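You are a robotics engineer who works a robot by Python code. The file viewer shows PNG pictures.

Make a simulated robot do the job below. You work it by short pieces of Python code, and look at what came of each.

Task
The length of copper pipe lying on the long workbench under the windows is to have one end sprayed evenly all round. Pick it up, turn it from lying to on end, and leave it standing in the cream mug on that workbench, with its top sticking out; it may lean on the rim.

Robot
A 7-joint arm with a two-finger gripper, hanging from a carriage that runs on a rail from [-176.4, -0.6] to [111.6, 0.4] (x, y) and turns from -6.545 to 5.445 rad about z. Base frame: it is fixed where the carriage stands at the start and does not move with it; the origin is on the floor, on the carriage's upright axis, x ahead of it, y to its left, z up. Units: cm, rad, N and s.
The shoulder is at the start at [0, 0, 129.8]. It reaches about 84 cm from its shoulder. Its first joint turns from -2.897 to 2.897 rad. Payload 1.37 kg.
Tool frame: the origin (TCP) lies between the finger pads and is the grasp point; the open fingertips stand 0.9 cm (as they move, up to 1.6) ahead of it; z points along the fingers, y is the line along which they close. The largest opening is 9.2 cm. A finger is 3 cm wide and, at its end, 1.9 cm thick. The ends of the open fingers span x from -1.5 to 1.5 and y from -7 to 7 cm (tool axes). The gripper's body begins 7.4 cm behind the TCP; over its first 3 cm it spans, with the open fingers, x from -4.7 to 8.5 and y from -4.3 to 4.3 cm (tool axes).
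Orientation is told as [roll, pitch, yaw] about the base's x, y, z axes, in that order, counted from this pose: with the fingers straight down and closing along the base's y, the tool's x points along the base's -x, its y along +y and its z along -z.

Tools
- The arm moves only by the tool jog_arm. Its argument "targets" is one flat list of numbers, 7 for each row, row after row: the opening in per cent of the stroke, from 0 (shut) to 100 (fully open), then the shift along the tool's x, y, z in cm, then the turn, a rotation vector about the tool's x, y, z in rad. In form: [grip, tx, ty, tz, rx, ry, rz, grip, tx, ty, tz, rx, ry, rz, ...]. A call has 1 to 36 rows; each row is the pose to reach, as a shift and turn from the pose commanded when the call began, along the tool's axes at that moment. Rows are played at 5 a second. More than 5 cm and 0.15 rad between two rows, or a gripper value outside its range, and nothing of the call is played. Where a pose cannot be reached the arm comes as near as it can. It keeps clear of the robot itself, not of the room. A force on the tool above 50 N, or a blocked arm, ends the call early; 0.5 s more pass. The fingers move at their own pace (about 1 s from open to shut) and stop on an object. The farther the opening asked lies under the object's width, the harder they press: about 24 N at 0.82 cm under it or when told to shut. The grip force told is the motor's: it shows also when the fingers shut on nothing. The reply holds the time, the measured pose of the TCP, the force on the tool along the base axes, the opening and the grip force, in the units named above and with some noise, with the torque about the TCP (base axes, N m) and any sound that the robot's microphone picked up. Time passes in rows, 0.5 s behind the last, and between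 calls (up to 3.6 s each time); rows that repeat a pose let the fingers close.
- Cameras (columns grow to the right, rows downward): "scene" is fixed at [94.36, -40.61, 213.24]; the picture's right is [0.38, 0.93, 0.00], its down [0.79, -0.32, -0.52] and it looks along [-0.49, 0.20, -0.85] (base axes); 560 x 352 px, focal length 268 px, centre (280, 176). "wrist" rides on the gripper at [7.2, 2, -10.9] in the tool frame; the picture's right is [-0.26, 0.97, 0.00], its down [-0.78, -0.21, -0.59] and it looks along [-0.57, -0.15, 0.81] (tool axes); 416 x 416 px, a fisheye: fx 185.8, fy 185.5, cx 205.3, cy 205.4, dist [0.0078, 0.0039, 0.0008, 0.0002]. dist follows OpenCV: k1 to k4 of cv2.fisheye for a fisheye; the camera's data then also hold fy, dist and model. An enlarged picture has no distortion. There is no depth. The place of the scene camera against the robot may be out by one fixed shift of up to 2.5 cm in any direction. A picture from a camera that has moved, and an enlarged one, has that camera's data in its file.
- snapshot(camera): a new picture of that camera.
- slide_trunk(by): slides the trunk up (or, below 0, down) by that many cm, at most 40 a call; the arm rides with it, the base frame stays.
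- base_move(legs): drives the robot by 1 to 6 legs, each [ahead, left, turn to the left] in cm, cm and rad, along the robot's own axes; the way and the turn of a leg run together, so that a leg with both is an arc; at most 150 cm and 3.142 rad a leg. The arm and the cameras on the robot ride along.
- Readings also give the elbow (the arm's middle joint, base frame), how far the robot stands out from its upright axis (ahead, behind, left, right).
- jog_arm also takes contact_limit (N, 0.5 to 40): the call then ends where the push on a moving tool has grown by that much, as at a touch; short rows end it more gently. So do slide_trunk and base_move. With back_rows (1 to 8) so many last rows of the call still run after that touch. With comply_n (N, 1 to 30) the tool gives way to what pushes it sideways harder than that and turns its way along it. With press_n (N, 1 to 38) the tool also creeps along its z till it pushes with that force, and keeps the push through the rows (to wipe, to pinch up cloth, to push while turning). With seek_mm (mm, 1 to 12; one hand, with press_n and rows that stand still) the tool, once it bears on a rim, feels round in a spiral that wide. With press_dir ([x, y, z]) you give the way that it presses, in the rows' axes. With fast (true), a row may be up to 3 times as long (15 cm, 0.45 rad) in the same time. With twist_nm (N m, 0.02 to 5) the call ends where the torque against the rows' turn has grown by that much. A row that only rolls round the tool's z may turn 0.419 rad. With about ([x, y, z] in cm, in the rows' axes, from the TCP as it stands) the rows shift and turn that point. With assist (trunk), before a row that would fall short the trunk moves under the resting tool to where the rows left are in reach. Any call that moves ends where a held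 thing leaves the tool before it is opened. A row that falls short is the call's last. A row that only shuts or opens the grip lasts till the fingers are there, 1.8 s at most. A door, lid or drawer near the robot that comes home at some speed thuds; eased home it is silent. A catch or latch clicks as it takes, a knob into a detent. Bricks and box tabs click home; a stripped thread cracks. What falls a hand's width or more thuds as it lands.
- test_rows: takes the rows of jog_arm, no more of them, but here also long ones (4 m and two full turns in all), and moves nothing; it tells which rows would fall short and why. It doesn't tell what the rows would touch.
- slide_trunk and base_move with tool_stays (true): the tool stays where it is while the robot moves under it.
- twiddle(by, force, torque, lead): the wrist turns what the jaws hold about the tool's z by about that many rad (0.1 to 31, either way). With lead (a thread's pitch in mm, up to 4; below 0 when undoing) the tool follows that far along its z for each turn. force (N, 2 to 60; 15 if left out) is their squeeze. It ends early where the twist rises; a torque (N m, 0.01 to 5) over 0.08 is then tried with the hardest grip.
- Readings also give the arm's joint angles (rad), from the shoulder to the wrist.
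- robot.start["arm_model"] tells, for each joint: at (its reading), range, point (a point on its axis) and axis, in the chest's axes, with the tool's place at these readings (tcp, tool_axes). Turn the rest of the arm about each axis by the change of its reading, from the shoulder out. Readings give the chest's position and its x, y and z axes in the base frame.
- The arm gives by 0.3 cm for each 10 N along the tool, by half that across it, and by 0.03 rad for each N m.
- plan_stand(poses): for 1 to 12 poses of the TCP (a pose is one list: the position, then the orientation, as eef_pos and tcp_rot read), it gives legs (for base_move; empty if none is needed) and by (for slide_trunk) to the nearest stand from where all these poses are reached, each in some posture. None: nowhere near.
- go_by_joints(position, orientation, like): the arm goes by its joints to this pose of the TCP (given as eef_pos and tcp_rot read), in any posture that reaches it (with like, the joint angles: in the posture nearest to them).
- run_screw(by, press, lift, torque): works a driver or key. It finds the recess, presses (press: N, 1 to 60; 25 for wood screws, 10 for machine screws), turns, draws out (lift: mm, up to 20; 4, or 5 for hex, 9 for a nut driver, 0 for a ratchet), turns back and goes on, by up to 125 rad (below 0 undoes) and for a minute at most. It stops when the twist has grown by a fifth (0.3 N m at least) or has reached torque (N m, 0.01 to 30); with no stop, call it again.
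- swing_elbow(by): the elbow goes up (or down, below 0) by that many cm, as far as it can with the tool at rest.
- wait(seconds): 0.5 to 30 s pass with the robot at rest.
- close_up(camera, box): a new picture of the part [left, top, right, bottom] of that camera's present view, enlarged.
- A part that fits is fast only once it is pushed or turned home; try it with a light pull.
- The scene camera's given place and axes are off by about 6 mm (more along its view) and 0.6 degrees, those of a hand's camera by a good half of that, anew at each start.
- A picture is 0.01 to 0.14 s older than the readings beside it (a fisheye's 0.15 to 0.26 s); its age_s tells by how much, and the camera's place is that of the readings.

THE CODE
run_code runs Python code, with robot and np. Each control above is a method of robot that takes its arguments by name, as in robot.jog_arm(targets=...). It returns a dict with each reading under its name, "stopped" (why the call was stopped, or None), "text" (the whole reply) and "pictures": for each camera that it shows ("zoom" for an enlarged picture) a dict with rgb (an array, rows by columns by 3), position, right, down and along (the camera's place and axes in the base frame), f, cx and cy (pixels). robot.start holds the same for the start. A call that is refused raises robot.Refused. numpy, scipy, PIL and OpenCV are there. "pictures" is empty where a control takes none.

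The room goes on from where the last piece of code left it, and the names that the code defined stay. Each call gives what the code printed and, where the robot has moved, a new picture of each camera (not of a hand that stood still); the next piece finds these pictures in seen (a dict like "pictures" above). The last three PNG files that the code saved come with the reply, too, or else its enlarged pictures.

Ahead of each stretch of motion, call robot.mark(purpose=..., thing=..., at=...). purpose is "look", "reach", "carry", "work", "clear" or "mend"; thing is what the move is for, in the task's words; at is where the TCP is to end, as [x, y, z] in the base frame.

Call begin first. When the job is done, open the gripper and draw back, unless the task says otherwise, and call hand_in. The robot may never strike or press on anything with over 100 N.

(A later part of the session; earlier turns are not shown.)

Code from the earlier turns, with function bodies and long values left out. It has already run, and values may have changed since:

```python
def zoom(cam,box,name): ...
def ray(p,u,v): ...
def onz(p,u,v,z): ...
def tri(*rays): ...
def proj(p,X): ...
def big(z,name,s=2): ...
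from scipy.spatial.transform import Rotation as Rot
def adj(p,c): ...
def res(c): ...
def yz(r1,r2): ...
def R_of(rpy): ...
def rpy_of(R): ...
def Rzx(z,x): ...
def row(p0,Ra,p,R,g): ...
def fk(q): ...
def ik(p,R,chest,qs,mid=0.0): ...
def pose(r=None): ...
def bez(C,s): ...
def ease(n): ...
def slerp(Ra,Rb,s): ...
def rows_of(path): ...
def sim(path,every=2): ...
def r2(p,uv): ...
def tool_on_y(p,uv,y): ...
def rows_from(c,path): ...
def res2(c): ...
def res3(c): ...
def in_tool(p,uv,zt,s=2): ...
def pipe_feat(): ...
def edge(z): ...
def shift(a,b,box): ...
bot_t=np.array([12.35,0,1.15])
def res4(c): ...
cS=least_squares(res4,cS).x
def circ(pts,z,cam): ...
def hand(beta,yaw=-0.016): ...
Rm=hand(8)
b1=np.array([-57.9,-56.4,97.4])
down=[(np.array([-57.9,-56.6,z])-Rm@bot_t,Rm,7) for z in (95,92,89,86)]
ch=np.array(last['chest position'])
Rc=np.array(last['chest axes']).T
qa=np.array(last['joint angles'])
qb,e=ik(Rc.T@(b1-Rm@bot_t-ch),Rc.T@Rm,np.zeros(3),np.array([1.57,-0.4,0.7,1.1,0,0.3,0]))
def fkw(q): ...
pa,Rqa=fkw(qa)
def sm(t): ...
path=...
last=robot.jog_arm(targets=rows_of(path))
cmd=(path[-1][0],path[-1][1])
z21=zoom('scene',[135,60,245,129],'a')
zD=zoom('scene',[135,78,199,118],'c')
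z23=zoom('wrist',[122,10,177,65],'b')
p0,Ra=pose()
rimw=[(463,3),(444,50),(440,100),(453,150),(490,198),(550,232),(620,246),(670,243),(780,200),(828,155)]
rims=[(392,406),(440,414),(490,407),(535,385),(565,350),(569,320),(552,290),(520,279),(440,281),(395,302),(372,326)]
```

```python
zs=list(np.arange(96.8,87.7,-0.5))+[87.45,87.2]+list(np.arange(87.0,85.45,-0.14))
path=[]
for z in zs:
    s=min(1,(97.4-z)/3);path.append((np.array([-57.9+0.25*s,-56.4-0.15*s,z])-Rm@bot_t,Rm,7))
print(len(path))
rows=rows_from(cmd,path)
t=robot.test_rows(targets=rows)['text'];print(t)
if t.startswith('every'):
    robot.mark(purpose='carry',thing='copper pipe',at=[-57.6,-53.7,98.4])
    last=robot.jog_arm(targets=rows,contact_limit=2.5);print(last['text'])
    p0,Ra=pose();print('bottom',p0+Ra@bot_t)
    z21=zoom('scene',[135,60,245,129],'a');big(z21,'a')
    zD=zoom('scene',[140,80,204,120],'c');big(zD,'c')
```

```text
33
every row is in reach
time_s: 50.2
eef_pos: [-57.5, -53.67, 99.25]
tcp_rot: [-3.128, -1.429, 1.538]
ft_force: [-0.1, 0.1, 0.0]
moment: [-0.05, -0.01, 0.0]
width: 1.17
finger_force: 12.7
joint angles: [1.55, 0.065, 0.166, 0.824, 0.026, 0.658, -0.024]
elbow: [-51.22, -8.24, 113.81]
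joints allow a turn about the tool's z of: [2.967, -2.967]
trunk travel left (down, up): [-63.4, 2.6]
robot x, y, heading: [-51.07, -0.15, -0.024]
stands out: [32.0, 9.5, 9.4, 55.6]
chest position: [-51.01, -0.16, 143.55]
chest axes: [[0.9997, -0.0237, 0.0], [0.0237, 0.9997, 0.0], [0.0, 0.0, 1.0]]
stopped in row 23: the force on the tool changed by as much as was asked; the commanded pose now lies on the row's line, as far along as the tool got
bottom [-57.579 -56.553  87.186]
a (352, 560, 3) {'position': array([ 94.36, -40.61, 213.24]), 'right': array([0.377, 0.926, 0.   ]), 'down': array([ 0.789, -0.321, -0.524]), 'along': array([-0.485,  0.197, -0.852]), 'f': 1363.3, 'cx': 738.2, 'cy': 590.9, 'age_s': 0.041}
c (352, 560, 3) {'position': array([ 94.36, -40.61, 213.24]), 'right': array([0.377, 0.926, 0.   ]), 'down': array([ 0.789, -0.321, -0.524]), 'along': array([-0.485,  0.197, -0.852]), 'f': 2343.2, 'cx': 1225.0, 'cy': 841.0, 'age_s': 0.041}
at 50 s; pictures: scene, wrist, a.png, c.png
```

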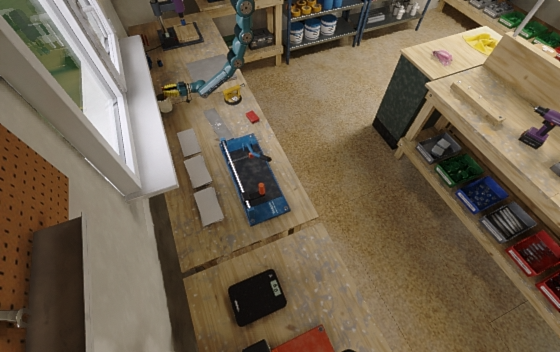

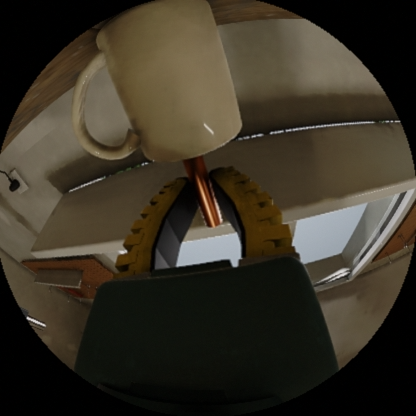

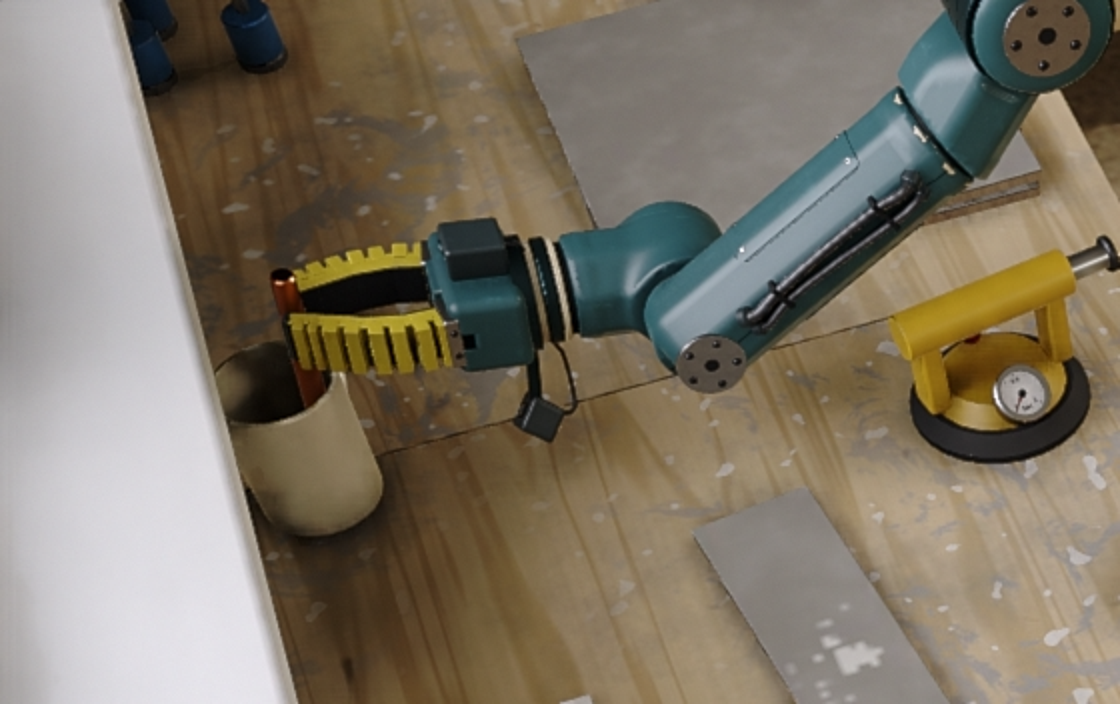

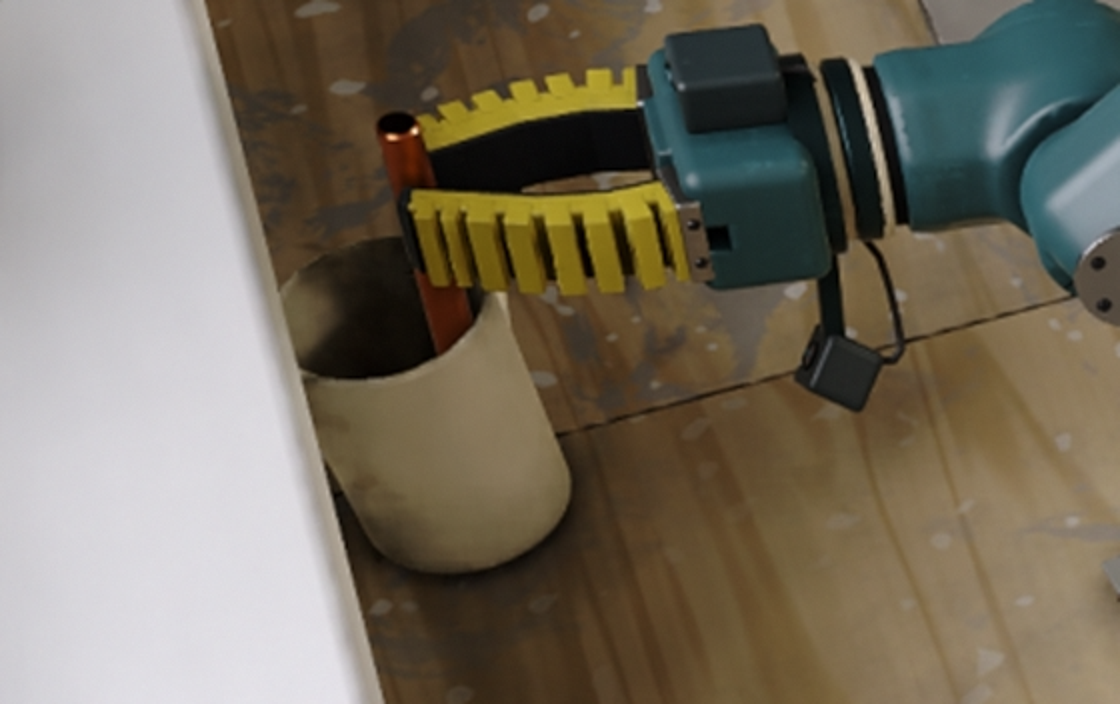

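```python
p0,Ra=pose()
end=p0+np.array([0,10,8.5])
path=[(p0,Ra,20),(p0,Ra,36),(p0+[0,0.1,0.05],Ra,52)]
for k,s in enumerate(ease(10)):
    path.append((bez([p0+[0,0.1,0.05],p0+[0,5,3.2],end],s),Ra,min(100,64+12*k)))
sim(path,3)
t=robot.test_rows(targets=rows_of(path))['text'];print(t)
if t.startswith('every'):
    robot.mark(purpose='clear',thing='copper pipe',at=[float(v) for v in end])
    last=robot.jog_arm(targets=rows_of(path));print(last['text'])
    z21=zoom('scene',[135,60,245,129],'a');big(z21,'a')
    zD=zoom('scene',[140,80,204,120],'c');big(zD,'c')
```

```text
0 [-57.5 -53.7  99.2] [ 1.57  0.06  0.17  0.83  0.03  0.65 -0.03] 0.0 el [-51.  -8. 114.] wr [-57. -32.  96.]
3 [-57.5 -53.   99.6] [ 1.57  0.01  0.19  0.88  0.03  0.63 -0.03] 0.0 el [-51.  -7. 113.] wr [-57. -31.  96.]
6 [-57.5 -49.9 101.9] [ 1.57 -0.19  0.29  1.09  0.04  0.52 -0.03] 0.0 el [-51.  -2. 113.] wr [-57. -28.  99.]
9 [-57.5 -46.1 105.3] [ 1.57 -0.41  0.38  1.33  0.04  0.41 -0.04] 0.0 el [-51.   3. 114.] wr [-57. -24. 102.]
12 [-57.5 -43.7 107.8] [ 1.57 -0.54  0.43  1.48  0.05  0.35 -0.05] 0.0 el [-51.   6. 114.] wr [-57. -22. 105.]
every row is in reach
time_s: 53.7
eef_pos: [-57.68, -43.79, 107.78]
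tcp_rot: [-3.127, -1.432, 1.536]
ft_force: [0.4, -0.6, 0.3]
moment: [0.0, 0.02, -0.02]
width: 9.18
finger_force: 0.0
joint angles: [1.559, -0.536, 0.433, 1.466, 0.021, 0.346, -0.023]
elbow: [-51.0, 6.09, 114.36]
joints allow a turn about the tool's z of: [2.967, -2.967]
trunk travel left (down, up): [-63.4, 2.6]
robot x, y, heading: [-51.07, -0.15, -0.024]
stands out: [32.0, 12.8, 14.7, 45.3]
chest position: [-51.01, -0.15, 143.55]
chest axes: [[0.9997, -0.0237, 0.0], [0.0237, 0.9997, 0.0], [0.0, 0.0, 1.0]]
a (352, 560, 3) {'position': array([ 94.36, -40.61, 213.24]), 'right': array([0.377, 0.926, 0.   ]), 'down': array([ 0.789, -0.321, -0.524]), 'along': array([-0.485,  0.197, -0.852]), 'f': 1363.3, 'cx': 738.2, 'cy': 590.9, 'age_s': 0.042}
c (352, 560, 3) {'position': array([ 94.36, -40.61, 213.24]), 'right': array([0.377, 0.926, 0.   ]), 'down': array([ 0.789, -0.321, -0.524]), 'along': array([-0.485,  0.197, -0.852]), 'f': 2343.2, 'cx': 1225.0, 'cy': 841.0, 'age_s': 0.042}
at 54 s; pictures: scene, wrist, a.png, c.png
```

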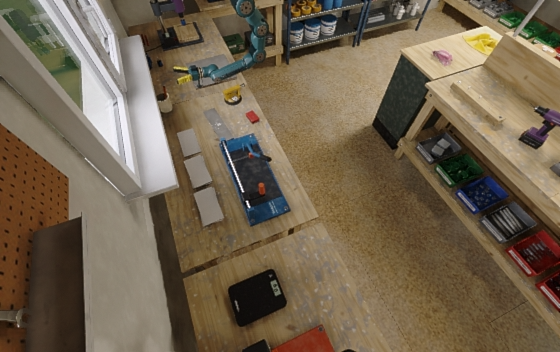

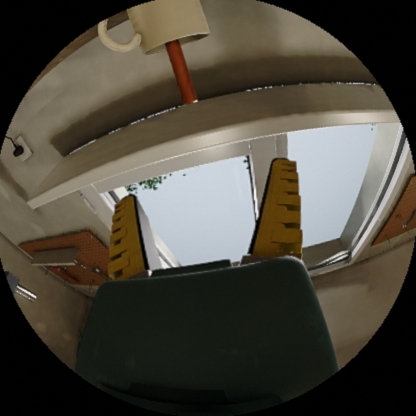

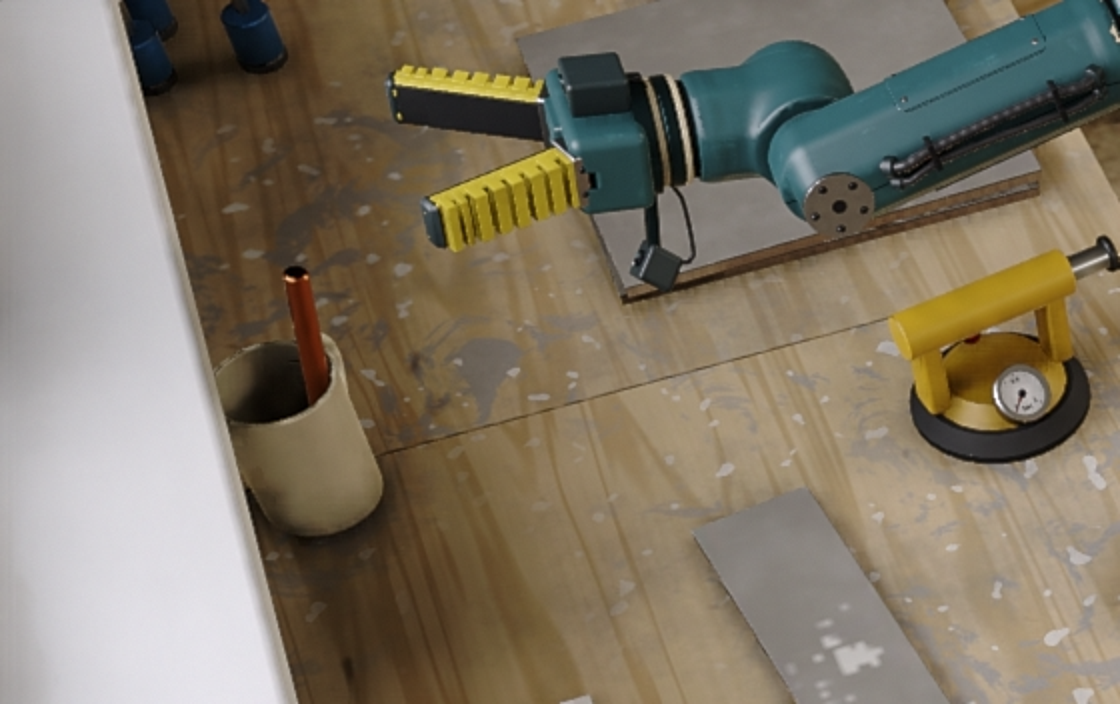

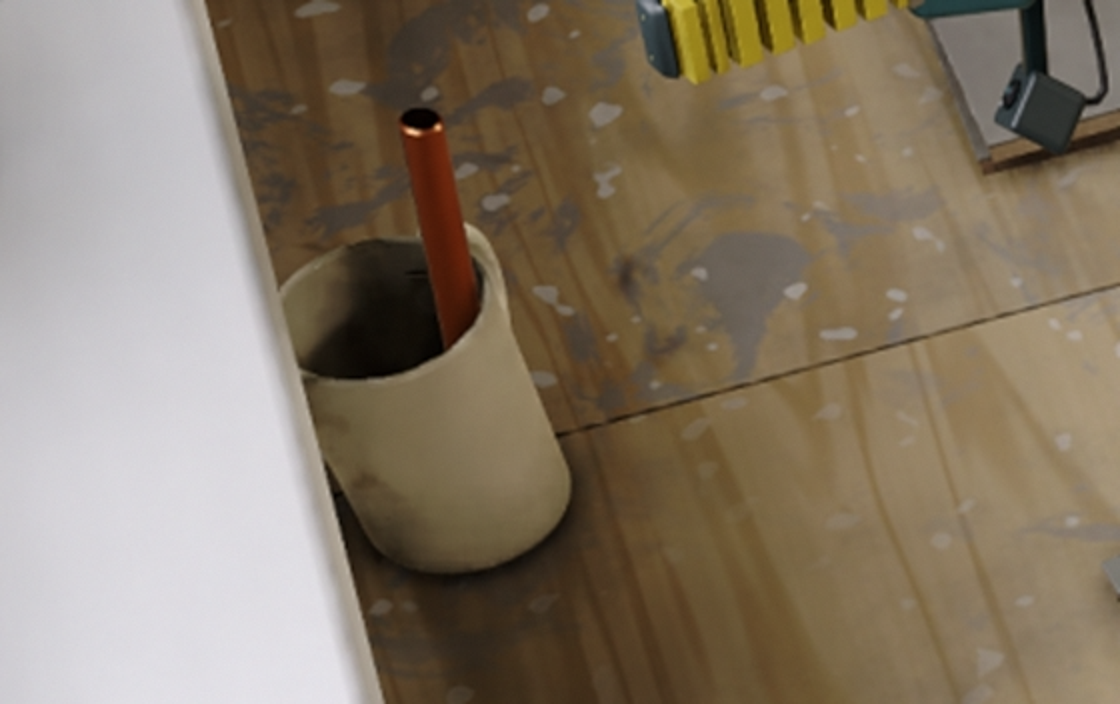

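Request:
hand_in()

```text
Handed in.
```

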